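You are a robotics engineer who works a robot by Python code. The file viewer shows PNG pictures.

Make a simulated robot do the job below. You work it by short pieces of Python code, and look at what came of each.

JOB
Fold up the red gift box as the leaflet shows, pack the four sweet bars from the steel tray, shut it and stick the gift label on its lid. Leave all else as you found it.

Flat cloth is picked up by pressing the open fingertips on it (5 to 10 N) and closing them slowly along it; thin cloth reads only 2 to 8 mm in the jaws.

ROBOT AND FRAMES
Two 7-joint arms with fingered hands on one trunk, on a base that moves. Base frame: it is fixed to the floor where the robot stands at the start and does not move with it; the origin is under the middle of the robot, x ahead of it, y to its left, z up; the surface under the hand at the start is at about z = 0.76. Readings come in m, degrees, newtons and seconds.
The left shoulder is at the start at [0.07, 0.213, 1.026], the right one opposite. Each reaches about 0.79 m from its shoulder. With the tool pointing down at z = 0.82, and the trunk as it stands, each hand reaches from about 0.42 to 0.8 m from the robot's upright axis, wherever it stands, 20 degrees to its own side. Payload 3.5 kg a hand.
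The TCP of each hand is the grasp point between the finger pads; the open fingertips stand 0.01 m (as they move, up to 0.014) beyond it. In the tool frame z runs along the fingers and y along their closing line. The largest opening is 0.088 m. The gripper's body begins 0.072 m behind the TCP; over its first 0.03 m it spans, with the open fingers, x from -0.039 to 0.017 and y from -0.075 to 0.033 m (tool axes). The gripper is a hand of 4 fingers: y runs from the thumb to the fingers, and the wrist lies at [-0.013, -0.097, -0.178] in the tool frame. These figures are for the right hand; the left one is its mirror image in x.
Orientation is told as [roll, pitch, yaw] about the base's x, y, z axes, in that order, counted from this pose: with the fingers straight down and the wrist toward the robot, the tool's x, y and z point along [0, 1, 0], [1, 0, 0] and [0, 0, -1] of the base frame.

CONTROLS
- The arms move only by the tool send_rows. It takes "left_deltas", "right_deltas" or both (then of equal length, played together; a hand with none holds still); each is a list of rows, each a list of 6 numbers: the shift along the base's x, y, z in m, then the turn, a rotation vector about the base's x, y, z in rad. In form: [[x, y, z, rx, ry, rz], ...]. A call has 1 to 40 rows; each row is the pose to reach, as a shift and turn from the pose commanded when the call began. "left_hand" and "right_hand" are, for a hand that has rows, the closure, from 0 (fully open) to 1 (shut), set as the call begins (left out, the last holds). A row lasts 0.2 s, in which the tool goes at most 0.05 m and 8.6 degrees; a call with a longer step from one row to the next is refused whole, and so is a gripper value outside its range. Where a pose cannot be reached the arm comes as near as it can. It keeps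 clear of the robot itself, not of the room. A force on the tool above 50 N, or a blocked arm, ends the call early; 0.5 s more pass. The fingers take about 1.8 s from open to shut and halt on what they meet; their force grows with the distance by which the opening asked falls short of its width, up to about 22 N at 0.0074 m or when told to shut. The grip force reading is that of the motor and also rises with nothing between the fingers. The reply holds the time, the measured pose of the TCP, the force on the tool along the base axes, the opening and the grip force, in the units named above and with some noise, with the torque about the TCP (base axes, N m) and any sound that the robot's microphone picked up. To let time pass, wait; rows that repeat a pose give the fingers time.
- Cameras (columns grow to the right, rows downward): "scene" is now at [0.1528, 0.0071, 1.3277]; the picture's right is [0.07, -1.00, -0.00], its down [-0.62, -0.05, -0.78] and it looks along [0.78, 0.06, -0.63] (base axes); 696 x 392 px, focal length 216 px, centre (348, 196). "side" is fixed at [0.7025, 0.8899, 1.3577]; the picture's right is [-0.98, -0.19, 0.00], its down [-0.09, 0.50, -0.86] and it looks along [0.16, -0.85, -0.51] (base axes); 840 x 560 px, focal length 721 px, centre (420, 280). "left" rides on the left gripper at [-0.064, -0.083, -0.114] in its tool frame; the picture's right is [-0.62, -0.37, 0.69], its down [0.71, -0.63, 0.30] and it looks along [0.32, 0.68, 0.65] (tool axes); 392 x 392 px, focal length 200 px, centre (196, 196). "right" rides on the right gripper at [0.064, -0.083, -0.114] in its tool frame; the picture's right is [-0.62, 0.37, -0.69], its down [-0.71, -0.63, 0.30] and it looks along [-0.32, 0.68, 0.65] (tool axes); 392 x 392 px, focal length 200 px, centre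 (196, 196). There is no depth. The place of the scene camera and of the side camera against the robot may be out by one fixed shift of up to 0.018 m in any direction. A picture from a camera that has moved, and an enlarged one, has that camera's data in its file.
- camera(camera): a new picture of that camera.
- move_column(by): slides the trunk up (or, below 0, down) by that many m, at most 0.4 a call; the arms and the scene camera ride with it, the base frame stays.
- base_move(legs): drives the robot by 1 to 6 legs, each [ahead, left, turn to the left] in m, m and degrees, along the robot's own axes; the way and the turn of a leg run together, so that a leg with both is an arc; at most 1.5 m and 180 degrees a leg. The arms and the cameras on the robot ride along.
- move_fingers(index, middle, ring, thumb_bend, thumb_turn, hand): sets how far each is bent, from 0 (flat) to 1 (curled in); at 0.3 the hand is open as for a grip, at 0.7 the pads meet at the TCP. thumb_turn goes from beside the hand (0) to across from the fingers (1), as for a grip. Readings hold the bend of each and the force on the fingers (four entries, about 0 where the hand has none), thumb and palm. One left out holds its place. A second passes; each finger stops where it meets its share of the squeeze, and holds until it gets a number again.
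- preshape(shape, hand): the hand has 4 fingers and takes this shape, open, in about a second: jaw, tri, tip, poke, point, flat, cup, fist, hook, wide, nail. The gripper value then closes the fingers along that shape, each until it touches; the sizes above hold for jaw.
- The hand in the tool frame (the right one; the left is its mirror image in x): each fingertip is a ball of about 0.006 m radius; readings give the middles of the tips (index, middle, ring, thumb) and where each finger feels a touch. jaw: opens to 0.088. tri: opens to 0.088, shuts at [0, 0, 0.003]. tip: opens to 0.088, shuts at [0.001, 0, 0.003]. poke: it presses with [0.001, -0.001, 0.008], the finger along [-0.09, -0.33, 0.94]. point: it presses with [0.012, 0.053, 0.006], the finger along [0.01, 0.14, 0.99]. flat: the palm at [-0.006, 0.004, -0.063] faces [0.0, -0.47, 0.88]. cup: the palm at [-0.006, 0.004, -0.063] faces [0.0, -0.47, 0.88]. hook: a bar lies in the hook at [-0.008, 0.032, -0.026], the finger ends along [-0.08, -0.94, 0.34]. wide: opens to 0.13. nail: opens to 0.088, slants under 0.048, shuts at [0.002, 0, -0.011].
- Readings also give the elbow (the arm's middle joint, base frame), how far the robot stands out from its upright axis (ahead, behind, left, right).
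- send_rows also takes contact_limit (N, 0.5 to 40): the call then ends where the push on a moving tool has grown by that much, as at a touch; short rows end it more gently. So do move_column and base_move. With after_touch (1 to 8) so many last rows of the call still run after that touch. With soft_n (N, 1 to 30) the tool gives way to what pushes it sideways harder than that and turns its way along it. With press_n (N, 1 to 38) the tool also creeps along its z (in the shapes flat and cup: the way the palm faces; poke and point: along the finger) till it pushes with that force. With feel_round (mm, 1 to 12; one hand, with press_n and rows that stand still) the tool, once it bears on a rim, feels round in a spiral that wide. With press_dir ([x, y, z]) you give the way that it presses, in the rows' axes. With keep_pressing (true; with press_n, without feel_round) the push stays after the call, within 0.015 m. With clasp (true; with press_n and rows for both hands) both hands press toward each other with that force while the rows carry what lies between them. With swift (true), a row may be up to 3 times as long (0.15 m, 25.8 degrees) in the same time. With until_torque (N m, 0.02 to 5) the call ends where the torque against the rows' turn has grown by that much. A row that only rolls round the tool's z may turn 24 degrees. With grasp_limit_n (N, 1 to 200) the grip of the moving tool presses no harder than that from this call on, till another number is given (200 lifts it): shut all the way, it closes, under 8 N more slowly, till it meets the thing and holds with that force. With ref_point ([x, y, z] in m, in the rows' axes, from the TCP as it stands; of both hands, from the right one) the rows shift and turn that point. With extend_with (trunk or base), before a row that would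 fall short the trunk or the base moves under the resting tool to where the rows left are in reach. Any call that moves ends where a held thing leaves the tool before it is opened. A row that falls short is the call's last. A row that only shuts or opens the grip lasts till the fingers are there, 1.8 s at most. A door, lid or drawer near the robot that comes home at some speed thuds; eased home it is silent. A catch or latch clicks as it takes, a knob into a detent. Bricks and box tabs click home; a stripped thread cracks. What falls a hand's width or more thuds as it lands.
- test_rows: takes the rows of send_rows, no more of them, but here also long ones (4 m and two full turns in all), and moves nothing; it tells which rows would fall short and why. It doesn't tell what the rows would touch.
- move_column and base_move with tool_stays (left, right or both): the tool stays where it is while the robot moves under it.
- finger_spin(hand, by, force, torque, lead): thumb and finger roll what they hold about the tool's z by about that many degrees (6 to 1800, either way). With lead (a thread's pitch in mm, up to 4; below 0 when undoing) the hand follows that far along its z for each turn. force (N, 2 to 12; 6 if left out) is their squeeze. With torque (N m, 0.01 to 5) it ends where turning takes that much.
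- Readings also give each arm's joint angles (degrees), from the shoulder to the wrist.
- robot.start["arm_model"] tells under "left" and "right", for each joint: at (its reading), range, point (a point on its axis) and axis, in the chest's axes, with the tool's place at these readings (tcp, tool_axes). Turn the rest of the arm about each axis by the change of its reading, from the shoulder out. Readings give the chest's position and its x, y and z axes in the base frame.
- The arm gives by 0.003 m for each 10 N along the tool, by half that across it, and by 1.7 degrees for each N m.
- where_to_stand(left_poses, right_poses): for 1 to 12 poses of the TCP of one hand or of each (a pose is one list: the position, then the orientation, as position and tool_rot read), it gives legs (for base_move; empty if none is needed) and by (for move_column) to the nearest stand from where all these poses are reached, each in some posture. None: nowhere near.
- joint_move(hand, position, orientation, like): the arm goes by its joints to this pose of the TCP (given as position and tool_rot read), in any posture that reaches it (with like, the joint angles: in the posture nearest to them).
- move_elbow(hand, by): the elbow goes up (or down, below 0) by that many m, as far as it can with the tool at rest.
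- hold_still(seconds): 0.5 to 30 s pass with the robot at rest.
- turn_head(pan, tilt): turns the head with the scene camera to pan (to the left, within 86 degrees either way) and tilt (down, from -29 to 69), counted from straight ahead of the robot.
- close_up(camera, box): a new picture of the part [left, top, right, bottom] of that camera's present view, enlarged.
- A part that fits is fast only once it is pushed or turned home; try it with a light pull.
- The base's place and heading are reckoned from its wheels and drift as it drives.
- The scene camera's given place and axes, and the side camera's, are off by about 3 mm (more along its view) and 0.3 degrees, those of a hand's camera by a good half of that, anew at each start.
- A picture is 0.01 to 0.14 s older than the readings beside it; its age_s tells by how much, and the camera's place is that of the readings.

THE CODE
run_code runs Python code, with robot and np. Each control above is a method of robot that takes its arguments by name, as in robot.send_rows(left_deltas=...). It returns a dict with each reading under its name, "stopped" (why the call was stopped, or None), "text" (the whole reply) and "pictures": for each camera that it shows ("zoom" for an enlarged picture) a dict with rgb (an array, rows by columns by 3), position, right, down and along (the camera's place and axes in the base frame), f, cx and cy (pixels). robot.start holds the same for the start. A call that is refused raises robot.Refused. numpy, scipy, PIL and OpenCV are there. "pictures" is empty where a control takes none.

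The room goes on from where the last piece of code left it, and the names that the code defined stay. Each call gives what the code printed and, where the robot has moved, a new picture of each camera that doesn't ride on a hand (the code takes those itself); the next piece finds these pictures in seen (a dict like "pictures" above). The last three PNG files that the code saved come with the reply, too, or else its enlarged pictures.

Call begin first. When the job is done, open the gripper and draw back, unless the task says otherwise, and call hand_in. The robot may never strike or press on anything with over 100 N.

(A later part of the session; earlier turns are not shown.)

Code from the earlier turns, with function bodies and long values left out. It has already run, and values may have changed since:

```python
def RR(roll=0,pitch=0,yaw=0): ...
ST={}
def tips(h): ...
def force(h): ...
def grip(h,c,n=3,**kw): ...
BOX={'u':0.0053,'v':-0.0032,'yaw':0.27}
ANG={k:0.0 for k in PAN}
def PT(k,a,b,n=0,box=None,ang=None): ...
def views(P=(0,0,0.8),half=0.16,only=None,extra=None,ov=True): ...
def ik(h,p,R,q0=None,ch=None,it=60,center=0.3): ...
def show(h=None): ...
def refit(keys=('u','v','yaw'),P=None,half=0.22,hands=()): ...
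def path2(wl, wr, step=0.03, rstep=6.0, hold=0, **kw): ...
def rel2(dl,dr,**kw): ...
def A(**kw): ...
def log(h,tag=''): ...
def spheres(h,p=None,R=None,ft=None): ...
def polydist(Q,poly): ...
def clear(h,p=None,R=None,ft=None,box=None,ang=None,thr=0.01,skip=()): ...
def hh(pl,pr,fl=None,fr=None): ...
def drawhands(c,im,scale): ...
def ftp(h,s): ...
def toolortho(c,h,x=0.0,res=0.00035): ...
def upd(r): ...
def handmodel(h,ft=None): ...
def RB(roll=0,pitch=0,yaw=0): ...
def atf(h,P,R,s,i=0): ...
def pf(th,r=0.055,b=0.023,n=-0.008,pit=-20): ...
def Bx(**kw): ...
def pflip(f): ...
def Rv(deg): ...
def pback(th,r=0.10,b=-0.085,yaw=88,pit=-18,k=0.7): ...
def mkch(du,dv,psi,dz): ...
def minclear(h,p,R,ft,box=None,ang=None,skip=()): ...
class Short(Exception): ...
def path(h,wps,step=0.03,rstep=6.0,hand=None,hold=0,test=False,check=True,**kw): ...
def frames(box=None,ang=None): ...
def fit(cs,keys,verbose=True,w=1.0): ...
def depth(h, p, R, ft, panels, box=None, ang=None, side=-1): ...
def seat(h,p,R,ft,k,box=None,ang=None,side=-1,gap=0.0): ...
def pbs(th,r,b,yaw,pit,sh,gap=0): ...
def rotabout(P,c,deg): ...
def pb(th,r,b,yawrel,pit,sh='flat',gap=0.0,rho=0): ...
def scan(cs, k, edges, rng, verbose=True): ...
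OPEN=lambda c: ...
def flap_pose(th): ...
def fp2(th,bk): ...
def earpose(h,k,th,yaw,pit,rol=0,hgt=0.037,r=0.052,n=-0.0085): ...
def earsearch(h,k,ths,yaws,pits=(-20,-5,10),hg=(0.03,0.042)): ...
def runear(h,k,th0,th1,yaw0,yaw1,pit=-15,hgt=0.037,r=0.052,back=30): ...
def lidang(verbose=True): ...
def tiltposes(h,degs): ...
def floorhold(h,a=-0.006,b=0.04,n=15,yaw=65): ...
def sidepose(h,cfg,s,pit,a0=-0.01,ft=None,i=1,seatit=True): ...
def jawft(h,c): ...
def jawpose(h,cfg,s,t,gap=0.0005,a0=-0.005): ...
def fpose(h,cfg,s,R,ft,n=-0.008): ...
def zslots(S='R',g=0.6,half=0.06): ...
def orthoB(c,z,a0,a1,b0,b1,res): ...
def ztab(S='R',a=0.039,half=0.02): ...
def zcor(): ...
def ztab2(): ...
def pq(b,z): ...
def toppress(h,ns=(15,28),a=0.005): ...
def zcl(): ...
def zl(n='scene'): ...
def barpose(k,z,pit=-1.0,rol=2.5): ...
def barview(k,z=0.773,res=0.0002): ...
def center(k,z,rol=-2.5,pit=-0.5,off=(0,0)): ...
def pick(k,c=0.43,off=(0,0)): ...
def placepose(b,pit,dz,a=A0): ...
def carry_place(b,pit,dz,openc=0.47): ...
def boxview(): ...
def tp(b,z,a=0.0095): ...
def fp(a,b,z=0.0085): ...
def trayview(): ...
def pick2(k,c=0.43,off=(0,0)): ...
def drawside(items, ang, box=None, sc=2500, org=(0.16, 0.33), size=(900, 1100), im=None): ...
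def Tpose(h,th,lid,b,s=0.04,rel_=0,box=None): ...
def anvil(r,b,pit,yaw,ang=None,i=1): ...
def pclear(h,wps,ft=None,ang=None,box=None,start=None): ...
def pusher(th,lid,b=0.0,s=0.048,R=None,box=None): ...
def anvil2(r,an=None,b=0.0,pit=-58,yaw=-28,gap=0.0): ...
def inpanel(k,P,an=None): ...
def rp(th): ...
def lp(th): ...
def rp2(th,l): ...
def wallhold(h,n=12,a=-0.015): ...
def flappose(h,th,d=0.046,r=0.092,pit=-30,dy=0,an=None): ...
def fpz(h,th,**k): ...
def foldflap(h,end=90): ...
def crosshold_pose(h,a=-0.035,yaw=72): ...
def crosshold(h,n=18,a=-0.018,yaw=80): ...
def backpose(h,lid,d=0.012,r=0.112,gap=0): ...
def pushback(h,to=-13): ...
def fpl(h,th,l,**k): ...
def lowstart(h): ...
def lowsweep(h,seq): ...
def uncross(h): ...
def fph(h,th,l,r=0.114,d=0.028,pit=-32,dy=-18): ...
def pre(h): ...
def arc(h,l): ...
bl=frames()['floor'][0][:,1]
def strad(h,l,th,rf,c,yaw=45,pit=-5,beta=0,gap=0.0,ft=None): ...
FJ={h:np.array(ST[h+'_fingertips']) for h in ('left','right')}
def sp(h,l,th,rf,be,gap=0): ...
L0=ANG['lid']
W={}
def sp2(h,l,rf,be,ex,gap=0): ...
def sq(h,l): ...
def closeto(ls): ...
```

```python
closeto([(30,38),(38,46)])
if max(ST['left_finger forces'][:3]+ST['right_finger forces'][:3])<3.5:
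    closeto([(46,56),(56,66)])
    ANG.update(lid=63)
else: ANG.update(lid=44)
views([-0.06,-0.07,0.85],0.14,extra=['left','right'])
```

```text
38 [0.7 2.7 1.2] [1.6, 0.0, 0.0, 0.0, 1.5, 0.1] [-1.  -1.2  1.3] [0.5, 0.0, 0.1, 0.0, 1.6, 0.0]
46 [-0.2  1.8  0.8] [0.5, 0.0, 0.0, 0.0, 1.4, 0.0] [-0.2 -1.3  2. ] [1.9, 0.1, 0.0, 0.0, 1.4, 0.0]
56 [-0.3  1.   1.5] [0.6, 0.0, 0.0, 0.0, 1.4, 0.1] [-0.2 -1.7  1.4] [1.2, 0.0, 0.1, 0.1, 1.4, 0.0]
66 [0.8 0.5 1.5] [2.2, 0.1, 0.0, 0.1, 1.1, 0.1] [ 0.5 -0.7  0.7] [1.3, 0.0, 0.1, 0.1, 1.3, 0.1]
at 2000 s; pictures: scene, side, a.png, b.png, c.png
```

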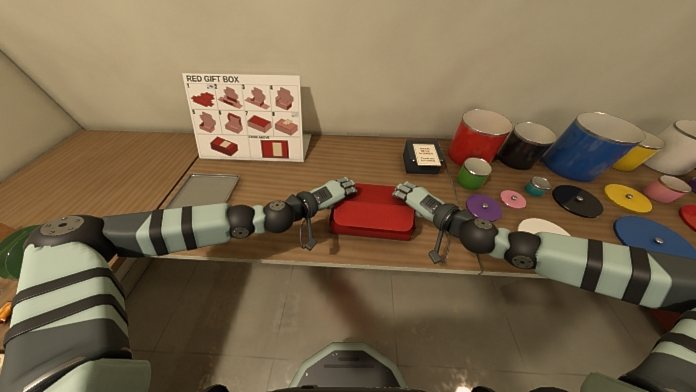

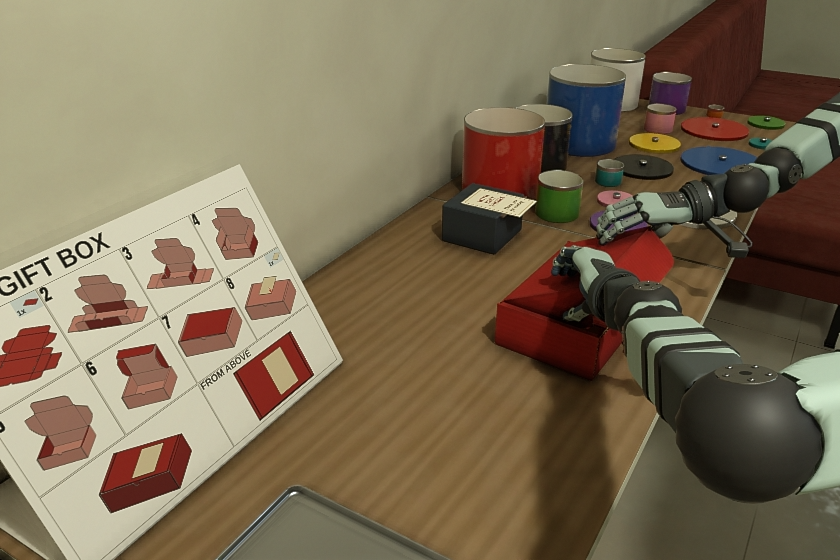

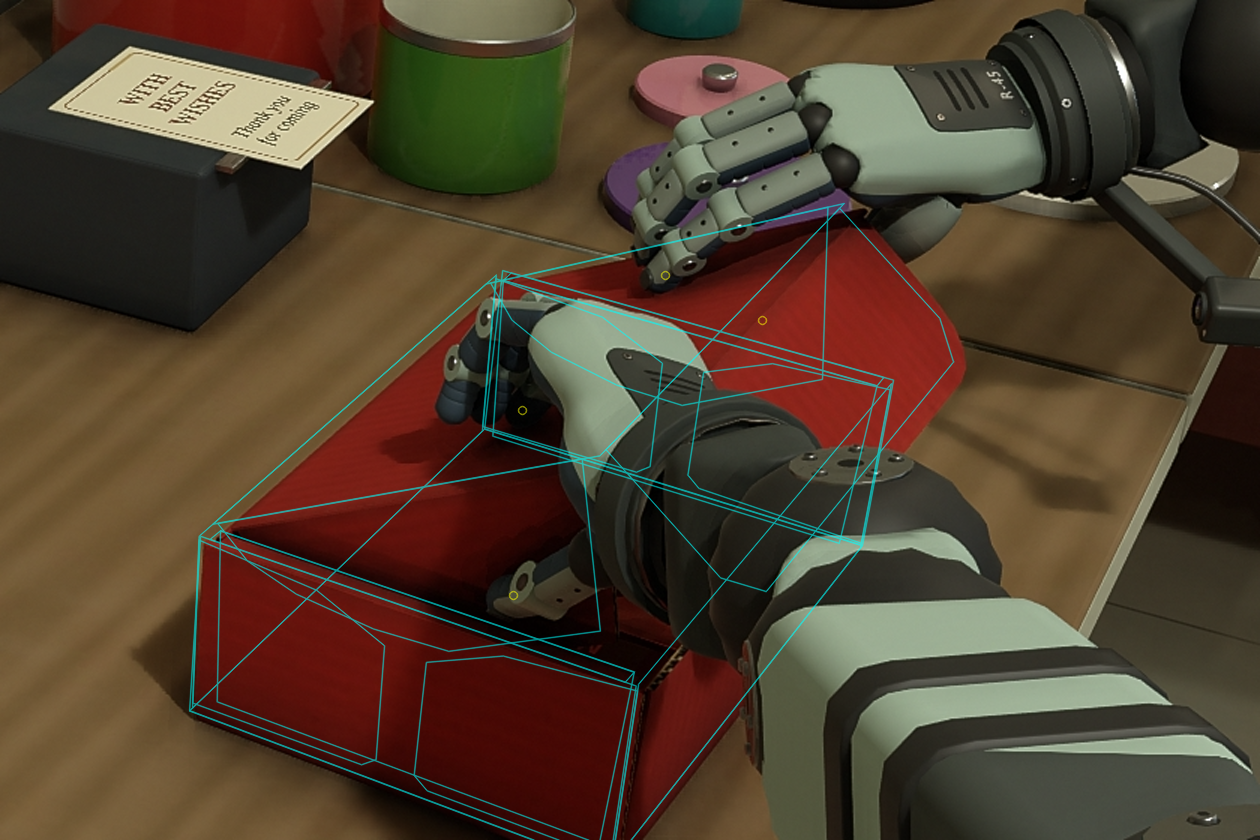

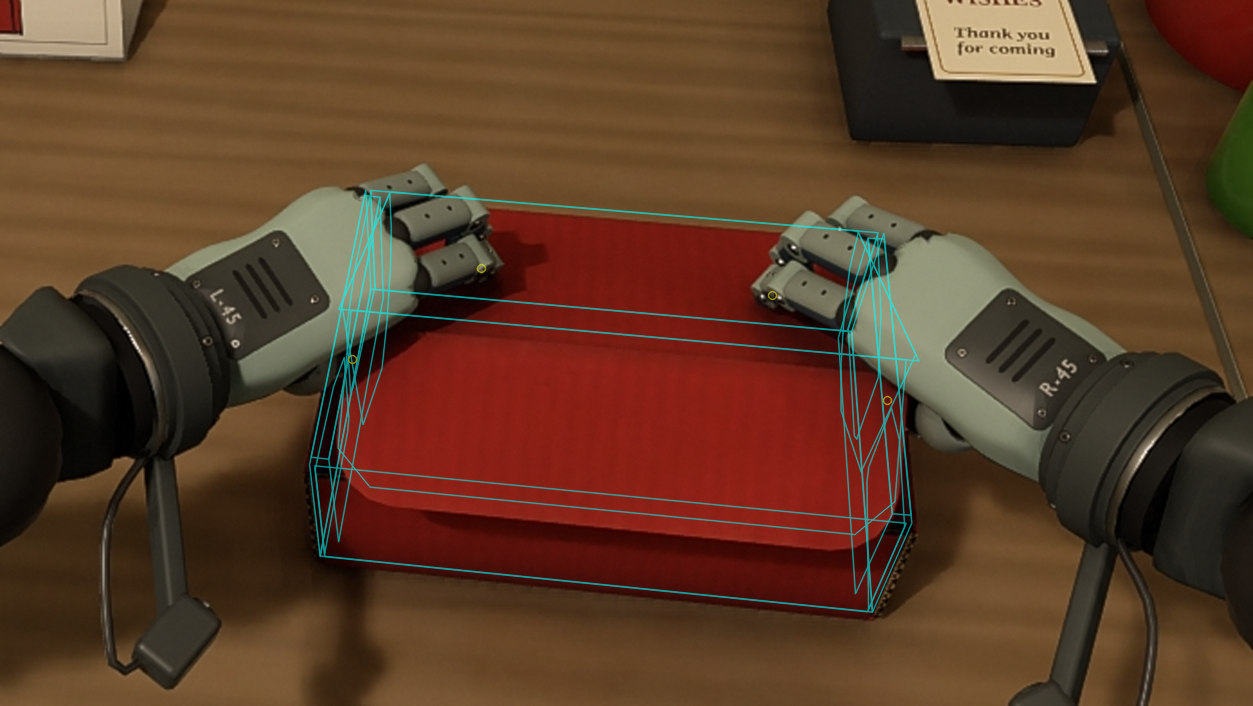

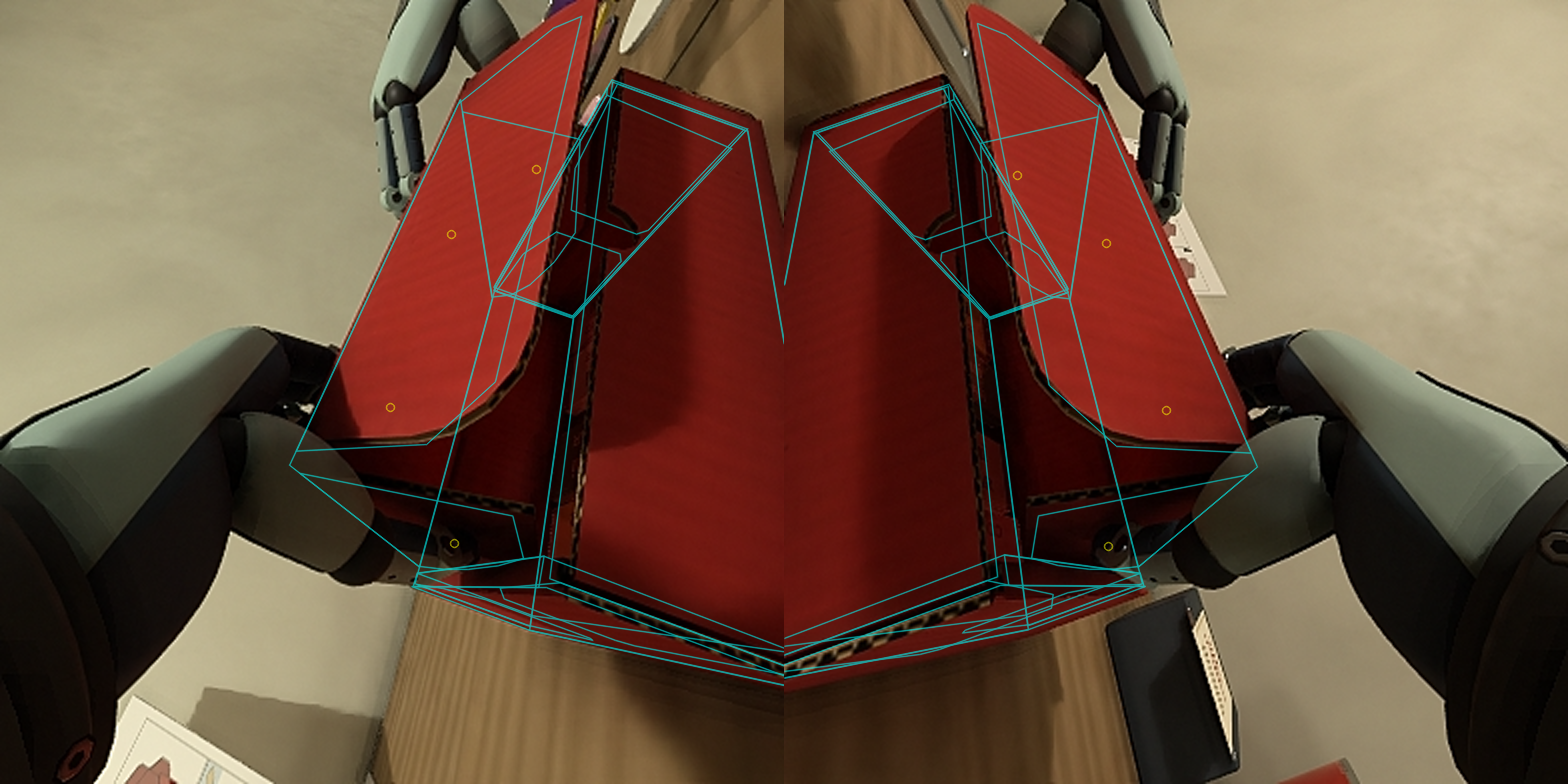

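```python
def sq2(h,l,out):
    s=1 if h=='left' else -1; p,R=sq(h,l); return (p+s*bl*out,R)
path2([sq2('left',66,0.012)],[sq2('right',66,0.012)],step=0.003,hold=1); print(ST['left_finger forces'],ST['right_finger forces'])
for l in (60,54,48,42,36):
    path2([sq2('left',l,0.014)],[sq2('right',l,0.014)],step=0.004,hold=1); print(l,ST['left_finger forces'],ST['right_finger forces'])
rel2(bl*0.02+[0.01,0,0.03],-bl*0.02+[0.01,0,0.03],step=0.01)
rel2(bl*0.10+[0,0,0.0],-bl*0.10+[0,0,0.0],step=0.02)
path2([([-0.14,0.30,0.89],RR(0,-15,-60))],[([-0.10,-0.33,0.92],RR(0,-10,65))])
ANG.update(lid=50,fL=90,fR=90)
refit(('u','v','yaw','lid','T'),[-0.05,-0.06,0.85],0.2)
views([-0.05,-0.07,0.85],0.14)
```

```text
stopped: stopped in row 6 (right hand): the held thing left the tool; the commanded pose is now the measured one
[0.9, 0.0, 0.0, 0.0, 0.1, 0.2] [0.1, 0.0, 0.1, 0.0, 0.1, 0.1]
60 [0.8, 0.0, 0.1, 0.0, 0.0, 0.0] [0.0, 0.0, 0.0, 0.0, 0.0, 0.0]
54 [0.0, 0.0, 0.1, 0.1, 0.0, 0.0] [0.0, 0.0, 0.1, 0.0, 0.1, 0.1]
48 [0.0, 0.1, 0.1, 0.1, 0.0, 0.0] [0.1, 0.0, 0.0, 0.0, 0.1, 0.0]
42 [0.0, 0.1, 0.0, 0.0, 0.0, 0.1] [0.0, 0.0, 0.1, 0.0, 0.1, 0.1]
36 [0.2, 0.1, 0.1, 0.0, 0.0, 0.0] [0.0, 0.1, 0.0, 0.0, 0.1, 0.1]
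fit {'u': -0.0429, 'v': -0.0664, 'yaw': -5.6, 'lid': 51.4, 'T': 63.4} 10541
at 2013 s; pictures: scene, side, a.png, b.png
```

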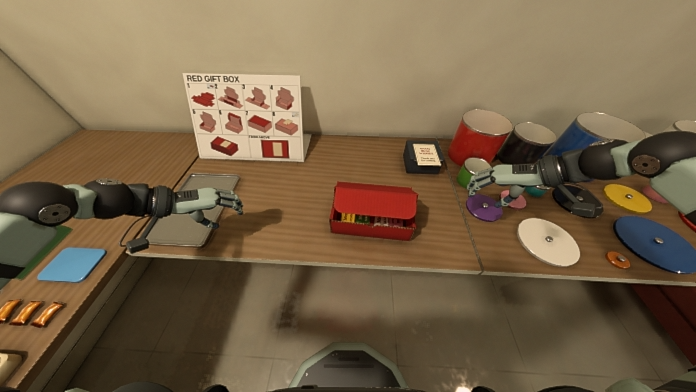

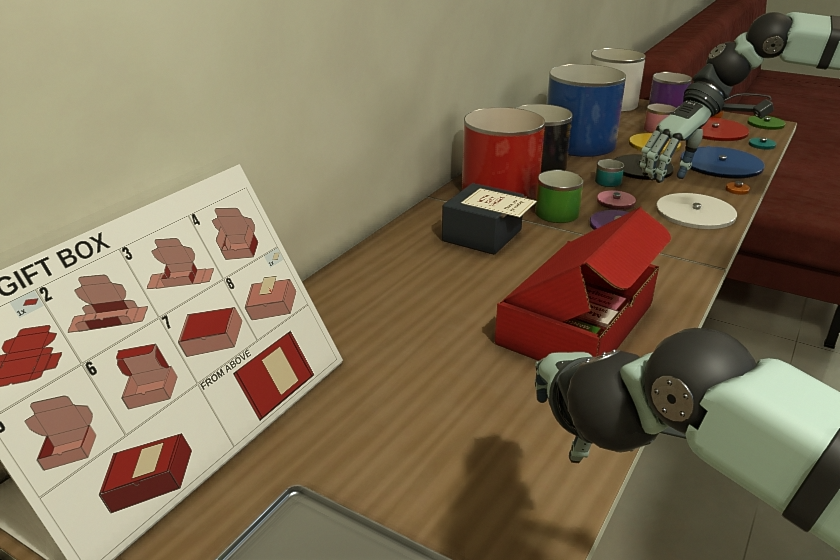

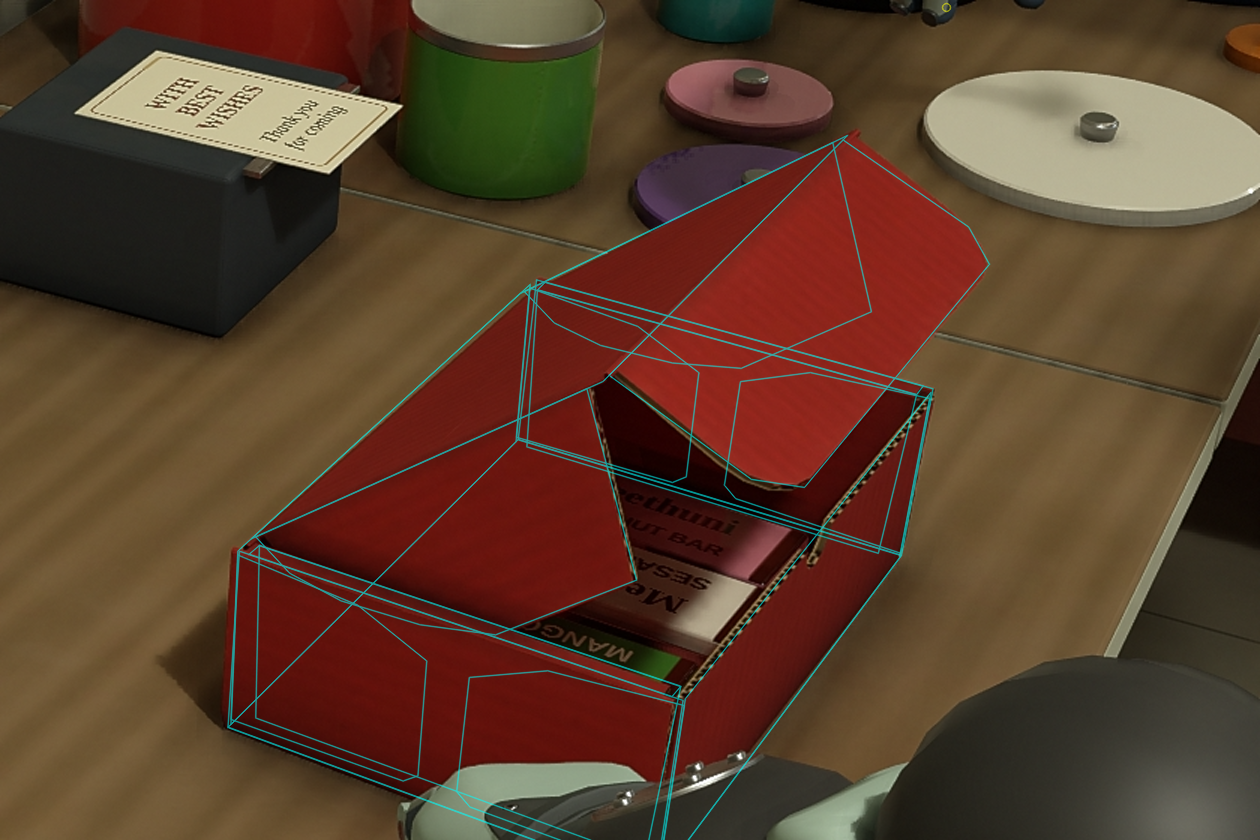

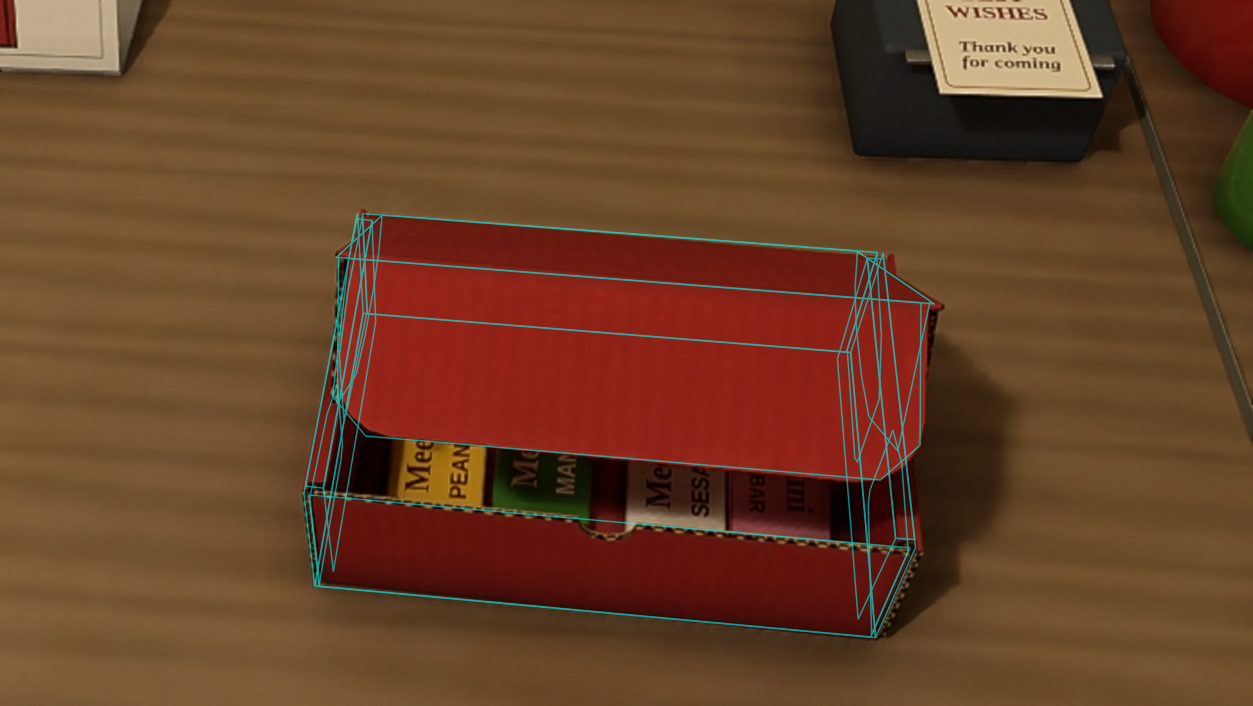

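```python
def support(pit=0,gap=0.001):
    R=RB(0,pit,90); ft=ftp('right','jaw'); p=PT('floor',0.09,0.0,0.047)-R@np.array([0,0,0.002])
    return seat('right',p,R,ft,'B',side=-1,gap=gap)
ps=support(); print(ik('right',*ps)[1:],clear('right',*ps,ftp('right','jaw'),thr=0.02),[inpanel('floor',ps[0]+ps[1]@t).round(3).tolist() for t in ftp('right','jaw')])
def tuck(l,th,s,c,pit,yaw=-10,b=0.0,ft=None):
    an=A(lid=l,T=th); R=RB(0,pit,yaw); ft=jawft('left',c) if ft is None else ft
    p=PT('T',0.2865+s,b,-0.0086,None,an)-R@ft[3]; return p,R,an,ft
for c,pit in ((0.1,-8),(0.2,-12),(0.3,-20),(0.4,-28)):
    q=None
    for l,th,s in ((51,63,0.04),(57,85,0.038),(61,106,0.036),(72,104,0.032)):
        p,R,an,ft=tuck(l,th,s,c,pit); q,e,er,m=ik('left',p,R,q)
        i=inpanel('lid',p+ft[:3]@R.T,an)
        print(c,pit,l,th,round(e,4),round(m),'fing r',(i[:,0]-0.1425).round(3),'n',i[:,2].round(3),clear('left',p,R,ft,None,an,thr=0.012,skip=('t3',)),hh((p,R),ps,ft,ftp('right','jaw'))[2])
```

```text
(np.float64(2.7755575615628914e-16), np.float64(2.685193707210824e-14), np.float64(33.89012966124879)) {'B': ('i2', 1), 'lid': ('i2', 1)} [[0.087, 0.049, 0.047], [0.101, 0.05, 0.046], [0.115, 0.05, 0.049], [0.092, -0.05, 0.048]]
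0.1 -8 51 63 0.0 24 fing r [0.111 0.107 0.108] n [-0.034 -0.035 -0.039] {} 46
0.1 -8 57 85 0.0 23 fing r [0.09  0.087 0.087] n [-0.022 -0.023 -0.027] {} 43
0.1 -8 61 106 0.0 23 fing r [0.073 0.069 0.069] n [-0.017 -0.018 -0.022] {'lid': ('i3', 9), 'T': ('t2', 8)} 34
0.1 -8 72 104 0.0 22 fing r [0.066 0.062 0.061] n [-0.007 -0.007 -0.011] {'lid': ('i3', -1), 'T': ('t2', 4)} 41
0.2 -12 51 63 0.0 24 fing r [0.121 0.118 0.118] n [-0.031 -0.033 -0.037] {} 50
0.2 -12 57 85 0.0 23 fing r [0.1   0.097 0.097] n [-0.021 -0.022 -0.025] {} 49
0.2 -12 61 106 0.0 23 fing r [0.083 0.08  0.08 ] n [-0.017 -0.018 -0.021] {'lid': ('i3', 9), 'T': ('t2', 10)} 43
0.2 -12 72 104 0.0 22 fing r [0.076 0.073 0.072] n [-0.008 -0.009 -0.012] {'lid': ('i3', 0), 'T': ('t2', 8)} 50
0.3 -20 51 63 0.0 24 fing r [0.134 0.131 0.132] n [-0.031 -0.033 -0.036] {} 56
0.3 -20 57 85 0.0 22 fing r [0.114 0.111 0.111] n [-0.021 -0.023 -0.026] {} 54
0.3 -20 61 106 0.0 22 fing r [0.096 0.093 0.093] n [-0.018 -0.02  -0.023] {'lid': ('i3', 10)} 53
0.3 -20 72 104 0.0 21 fing r [0.089 0.086 0.085] n [-0.012 -0.013 -0.016] {'lid': ('i3', 4), 'T': ('t2', 12)} 59
0.4 -28 51 63 0.0 20 fing r [0.146 0.144 0.145] n [-0.028 -0.03  -0.032] {} 64
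0.4 -28 57 85 0.0 18 fing r [0.126 0.124 0.124] n [-0.02  -0.021 -0.024] {'lid': ('i3', 12)} 61
0.4 -28 61 106 0.0 18 fing r [0.109 0.106 0.106] n [-0.017 -0.019 -0.022] {'lid': ('i3', 9)} 59
0.4 -28 72 104 0.0 16 fing r [0.101 0.098 0.098] n [-0.014 -0.015 -0.018] {'lid': ('i3', 6)} 66
at 2013 s; pictures: none, as the robot has not moved
```

```python
grip('right',0.0,4); grip('left',0.3,3)
FJL=np.array(ST['left_fingertips']); al=frames()['floor'][0][:,0]; bl=frames()['floor'][0][:,1]
ps=support(gap=0.0)
wr=[([-0.02,-0.24,0.93],RB(0,0,80)),(ps[0]+al*0.012+[0,0,0.085],ps[1]),(ps[0]+al*0.012,ps[1])]
print(pclear('right',wr)); path('right',wr,step=0.02)
path('right',[(ps[0]+al*0.001,ps[1])],step=0.003,hold=2); log('right','support')
def tk(l,th,s,pit=-18,n=0.0):
    p,R,an,ft=tuck(l,th,s,0.3,pit,ft=FJL); return (p-frames(None,an)['T'][0][:,2]*n,R)
p,R=tk(51,63,0.04,n=0.012)
wl=[([-0.14,0.14,0.97],RB(0,-15,-35)),(p+[0,0,0.025],R),(p,R)]
print(pclear('left',wl)); path('left',wl,step=0.02)
for l,th,s in ((51.5,64,0.04),(54,74,0.04),(57,85,0.039),(58,95,0.038),(58,104,0.037)):
    path('left',[tk(l,th,s)],step=0.003,hold=2); print(l,th,force('left').round(1),ST['left_finger forces'],force('right').round(1),ST['right_finger forces'])
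ANG.update(lid=58,T=100)
refit(('u','v','yaw','lid','T'),[-0.05,-0.06,0.85],0.2,hands=('left',))
views([-0.07,-0.07,0.85],0.12,extra=['left','right'])
```

```text
{}
support F [ 0.4 -0.6 -0.4] ff [0.1, 0.1, 0.1, 0.0, 0.1, 0.0] hold [0.2 1.  0.2]
{}
51.5 64 [-0.8  0.3  0.3] [0.0, 0.0, 0.0, 0.0, 0.7, 0.0] [-0.5  0.2  0.3] [0.0, 0.0, 0.1, 0.1, 0.1, 0.0]
54 74 [-1.1  0.6  0.5] [0.0, 0.0, 0.0, 0.0, 1.4, 0.0] [-0.1  0.2  0. ] [0.0, 0.1, 0.1, 0.0, 0.0, 0.1]
57 85 [-1.7  0.1  1.8] [0.0, 0.0, 0.0, 0.0, 2.6, 0.0] [ 0.4 -0.1  0.9] [0.3, 0.0, 0.0, 0.1, 0.0, 0.0]
58 95 [-2.6  0.   1.6] [0.0, 0.0, 0.0, 0.0, 3.0, 0.0] [ 2.6 -0.7  0.4] [2.6, 0.1, 0.0, 0.1, 0.1, 0.0]
58 104 [-3.4  0.3  2.2] [0.1, 0.0, 0.1, 0.1, 3.8, 0.0] [ 3.5  1.1 -0.2] [2.8, 0.1, 0.1, 0.1, 0.0, 0.0]
fit {'u': -0.0392, 'v': -0.0677, 'yaw': -3.8, 'lid': 59.5, 'T': 89.1} 15028
at 2039 s; pictures: scene, side, a.png, b.png, c.png
```

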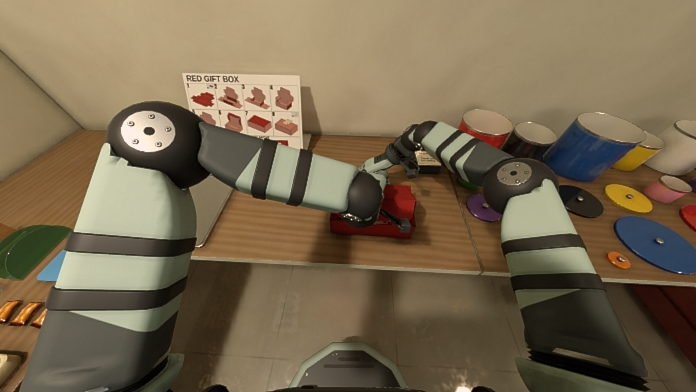

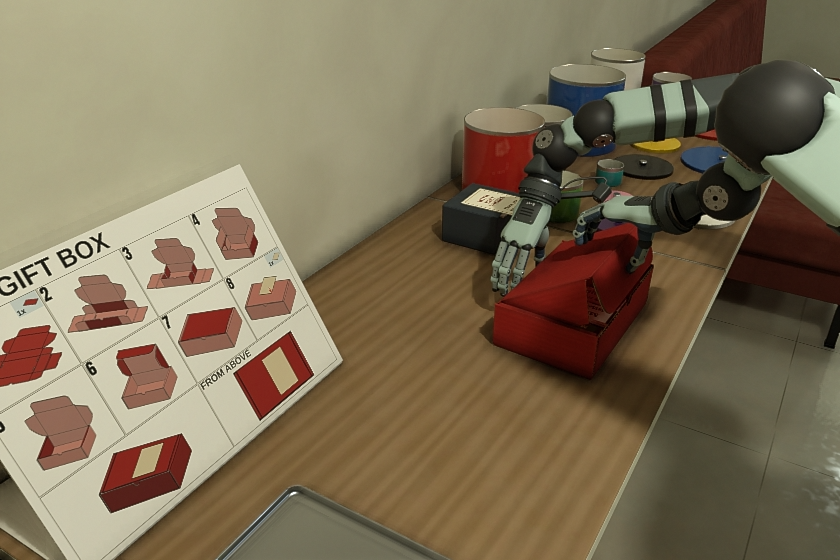

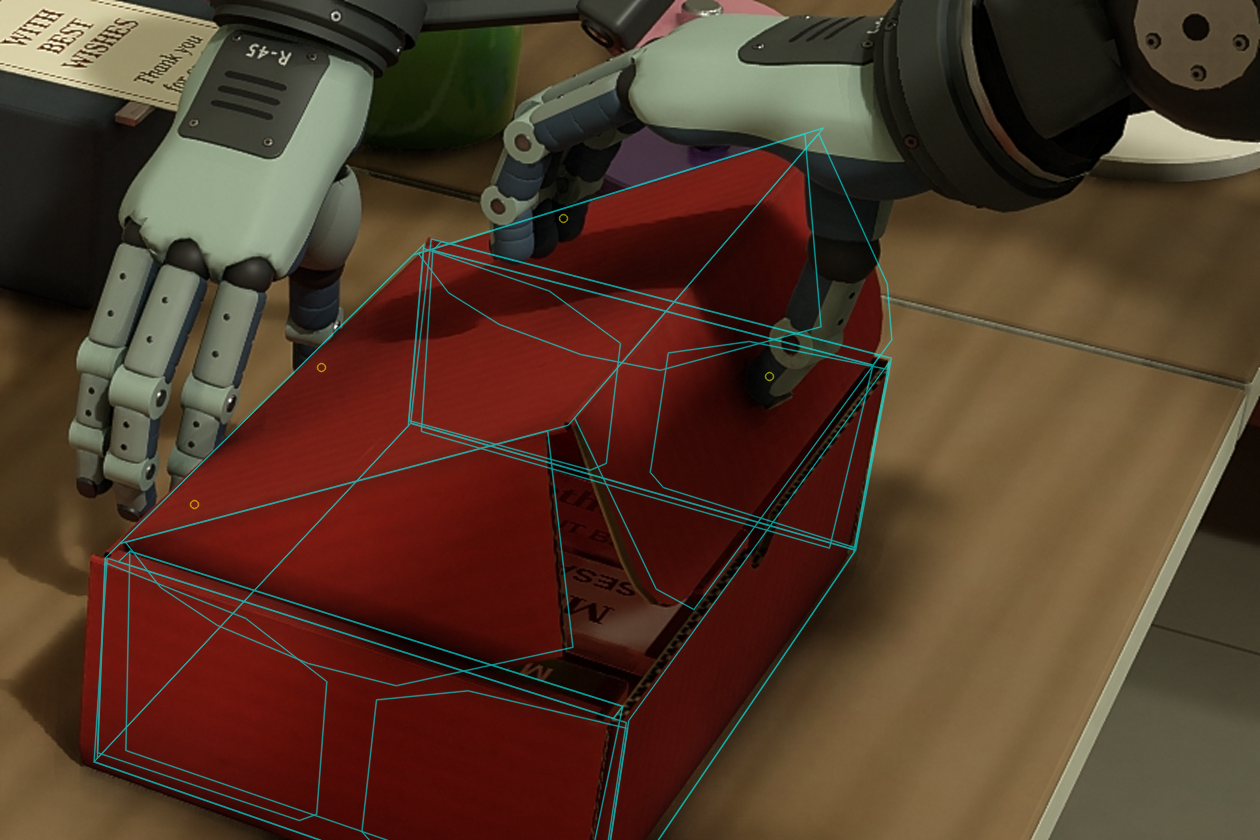

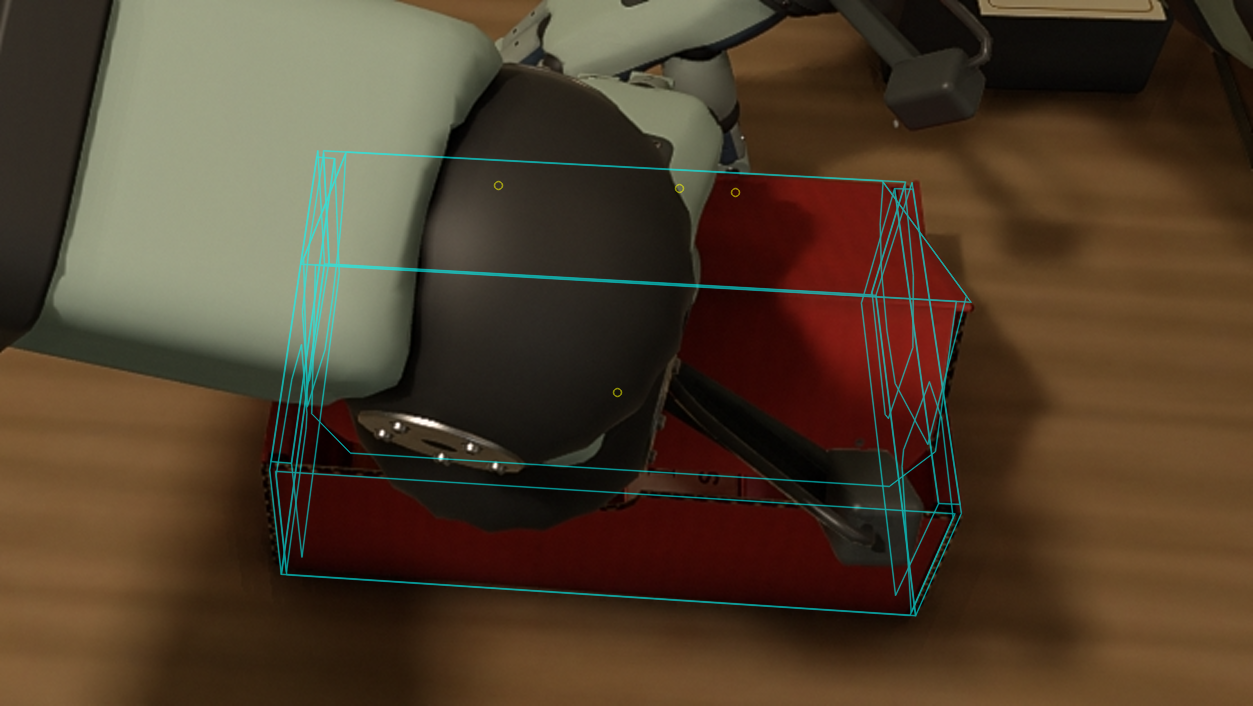

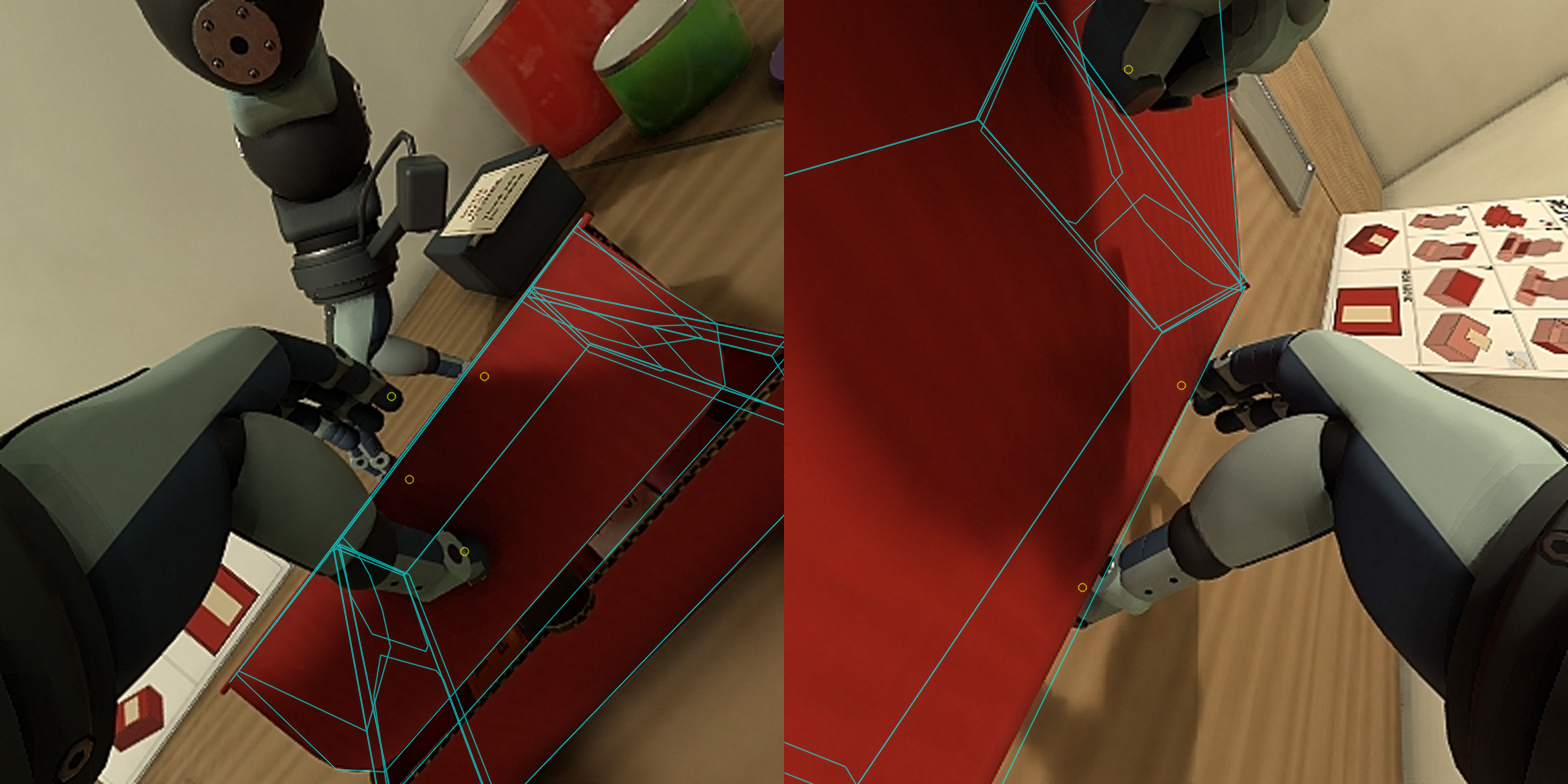

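```python
ANG.update(T=93); BOX['yaw']=-4.3; BOX['u']=-0.038
qt=inpanel('T',tips('left')[3]); print(qt.round(4),inpanel('lid',tips('left')[:3]).round(4))
FL=np.array(ST['left_fingertips'])
def tk2(l,th,s,fn=None,pit=-18,n=None):
    an=A(lid=l,T=th); P=PT('T',0.2865+s,qt[1],qt[2] if n is None else n,None,an)
    if fn is not None:
        from scipy.optimize import brentq
        f=lambda pt: inpanel('lid',P+RB(0,pt,-9)@(FL[0]-FL[3]),an)[2]-fn
        pit=brentq(f,-35,15)
    R=RB(0,pit,-9); return P-R@FL[3],R
s0=qt[0]-0.2865
for l,th,s,fn in ((59.5,99,s0,-0.015),(60,106,s0,-0.009)):
    ps_=tk2(l,th,s,fn); print(clear('left',*ps_,None,None,A(lid=l,T=th),thr=0.01))
    path('left',[ps_],step=0.002,hold=2); print(l,th,force('left').round(1),ST['left_finger forces'],force('right').round(1),ST['right_finger forces'])
ANG.update(lid=60,T=104)
show('left')
views([-0.09,-0.05,0.84],0.1,extra=['left'])
```

```text
[ 0.322   0.0017 -0.0081] [[ 0.2451 -0.0165 -0.0194]
 [ 0.2429 -0.0026 -0.0214]
 [ 0.243   0.0102 -0.0247]]
{'lid': ('i3', 7), 'T': ('t3', 0)}
59.5 99 [-4.5 -2.3  2.8] [0.0, 0.0, 0.0, 0.0, 3.9, 0.1] [3.6 2.3 0.7] [3.1, 0.1, 0.0, 0.0, 0.1, 0.0]
{'lid': ('i3', 1), 'T': ('t3', -1)}
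60 106 [-4.3 -0.5  1.8] [0.0, 0.0, 0.1, 0.0, 4.5, 0.1] [ 2.9  1.  -1. ] [2.9, 0.0, 0.1, 0.0, 0.1, 0.0]
left p [-0.065  -0.071   0.8778] rpy [ -0.2  -7.8 -13.4] F [-4.3 -0.5  1.8] ff [0.0, 0.0, 0.1, 0.0, 4.5, 0.1] w 0.0623 jaw
   left_touch: [-, -, -, [0.0013, -0.0343, 0.0044]]
   right_touch: [[0.0109, 0.0398, -0.0137], -, -, -]
   q [119.6, 1.0, 71.0, 99.7, 63.5, 18.8, -3.8] [103.0, 12.8, 51.1, 48.4, 26.4, -53.4, -105.7]
at 2043 s; pictures: scene, side, a.png, b.png, c.png
```

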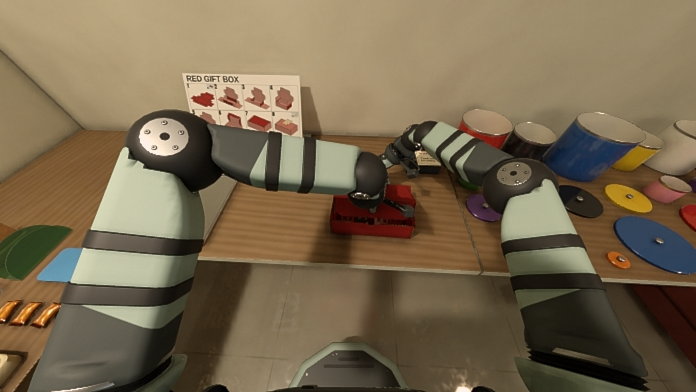

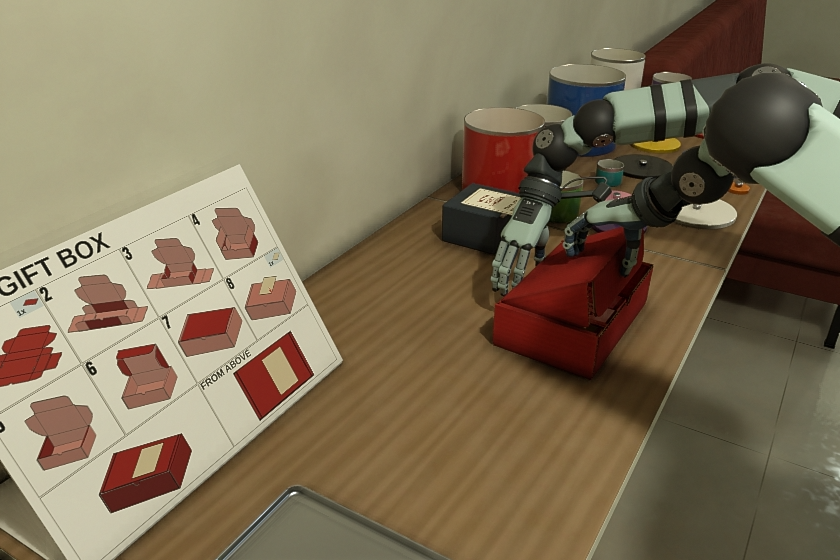

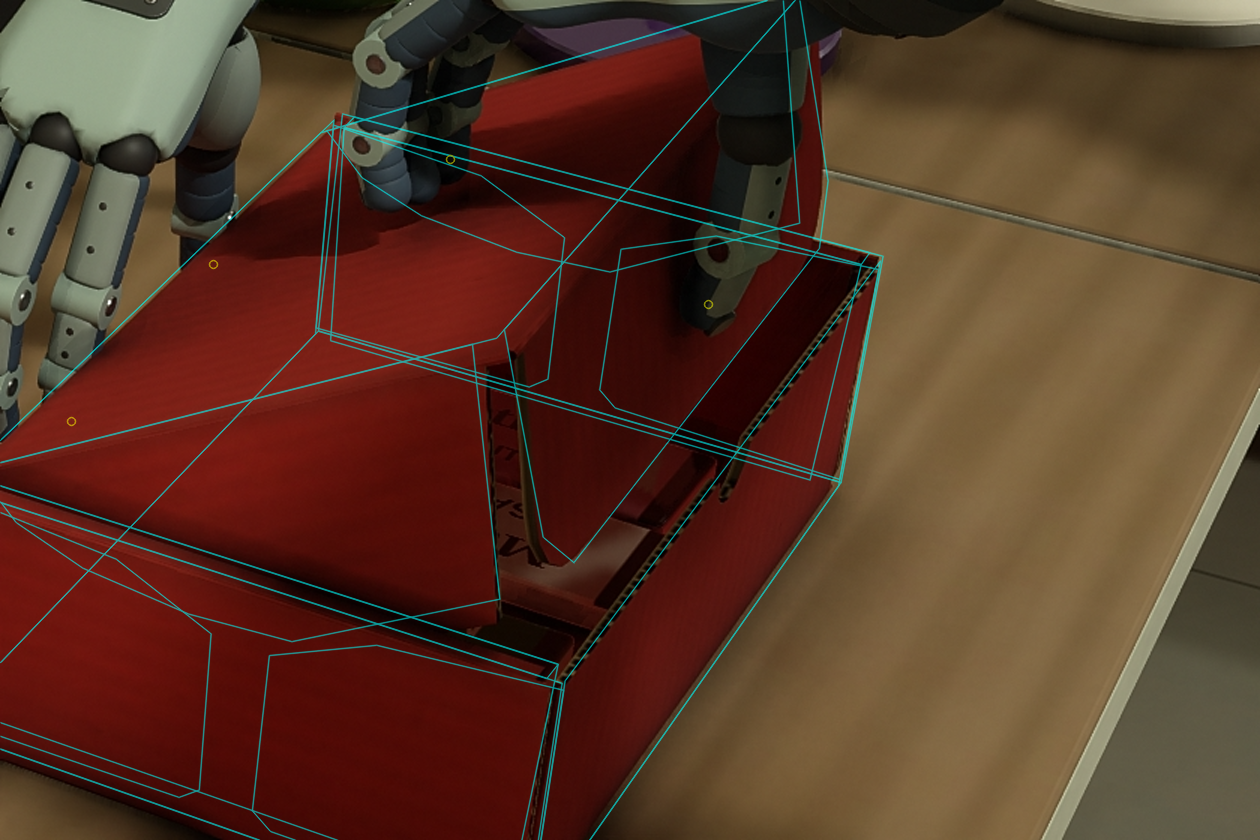

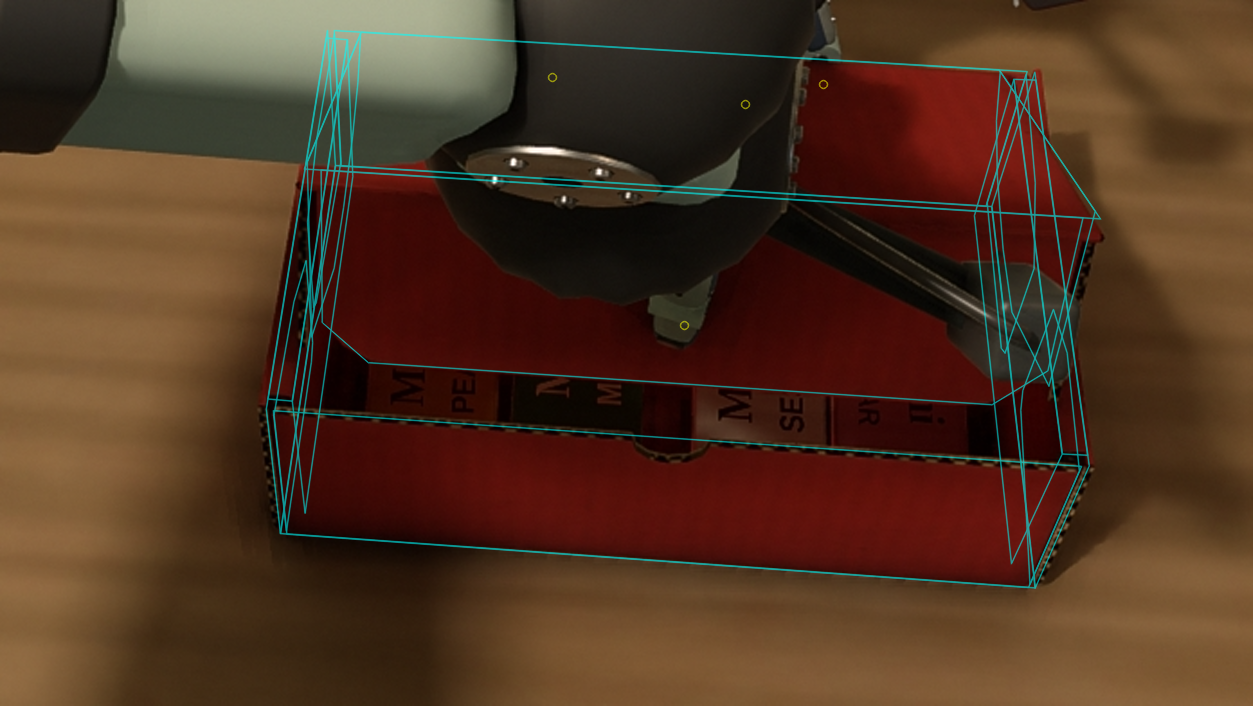

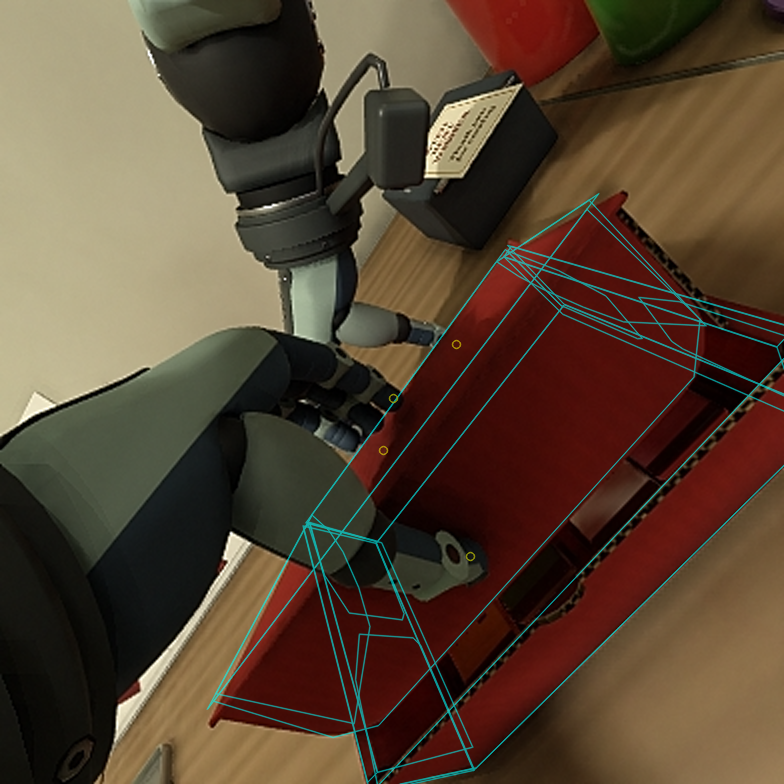

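```python
ANG.update(lid=62.3,T=106)
qt=inpanel('T',tips('left')[3]); s0=qt[0]-0.2865; FL=np.array(ST['left_fingertips']); print(qt.round(4),inpanel('lid',tips('left')[:3]).round(4))
for l,th,s,fn in ((63,106,s0,-0.008),(66,105,s0-0.001,-0.007),(69,104,s0-0.002,-0.007),(72,102.5,s0-0.003,-0.007)):
    ps_=tk2(l,th,s,fn); print(clear('left',*ps_,None,None,A(lid=l,T=th),thr=0.01))
    path('left',[ps_],step=0.002,hold=2); print(l,th,force('left').round(1),ST['left_finger forces'],force('right').round(1),ST['right_finger forces'])
    if max(ST['left_finger forces'][:3])>5: break
ANG.update(lid=l,T=th)
views([-0.09,-0.05,0.83],0.1,extra=['left'])
```

```text
[ 0.3201  0.0002 -0.0063] [[ 0.2253 -0.016  -0.0107]
 [ 0.2234 -0.002  -0.0123]
 [ 0.2234  0.0108 -0.0158]]
{'lid': ('i3', 0), 'T': ('t3', -2)}
63 106 [-3.7 -1.   2.3] [0.0, 0.1, 0.1, 0.0, 3.9, 0.0] [ 3.1  0.1 -1.4] [3.0, 0.0, 0.0, 0.0, 0.1, 0.0]
{'lid': ('i3', -1), 'T': ('t3', -3)}
66 105 [-3.3  0.   2.7] [0.2, 0.0, 0.0, 0.0, 3.6, 0.0] [ 2.8  0.  -0.5] [3.2, 0.0, 0.1, 0.0, 0.0, 0.0]
{'lid': ('i3', -1), 'T': ('t3', -1)}
69 104 [-1.6 -0.1  2.5] [1.9, 1.8, 0.0, 0.1, 4.1, 0.1] [2.5 0.6 0.2] [2.7, 0.0, 0.0, 0.1, 0.0, 0.0]
{'lid': ('i3', -3), 'T': ('t3', -3)}
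72 102.5 [-2.6  0.3  2.4] [0.7, 2.1, 0.1, 0.0, 2.4, 0.0] [ 1.3  0.1 -0.8] [2.5, 0.0, 0.0, 0.0, 0.0, 0.0]
at 2049 s; pictures: scene, side, a.png, b.png, c.png
```

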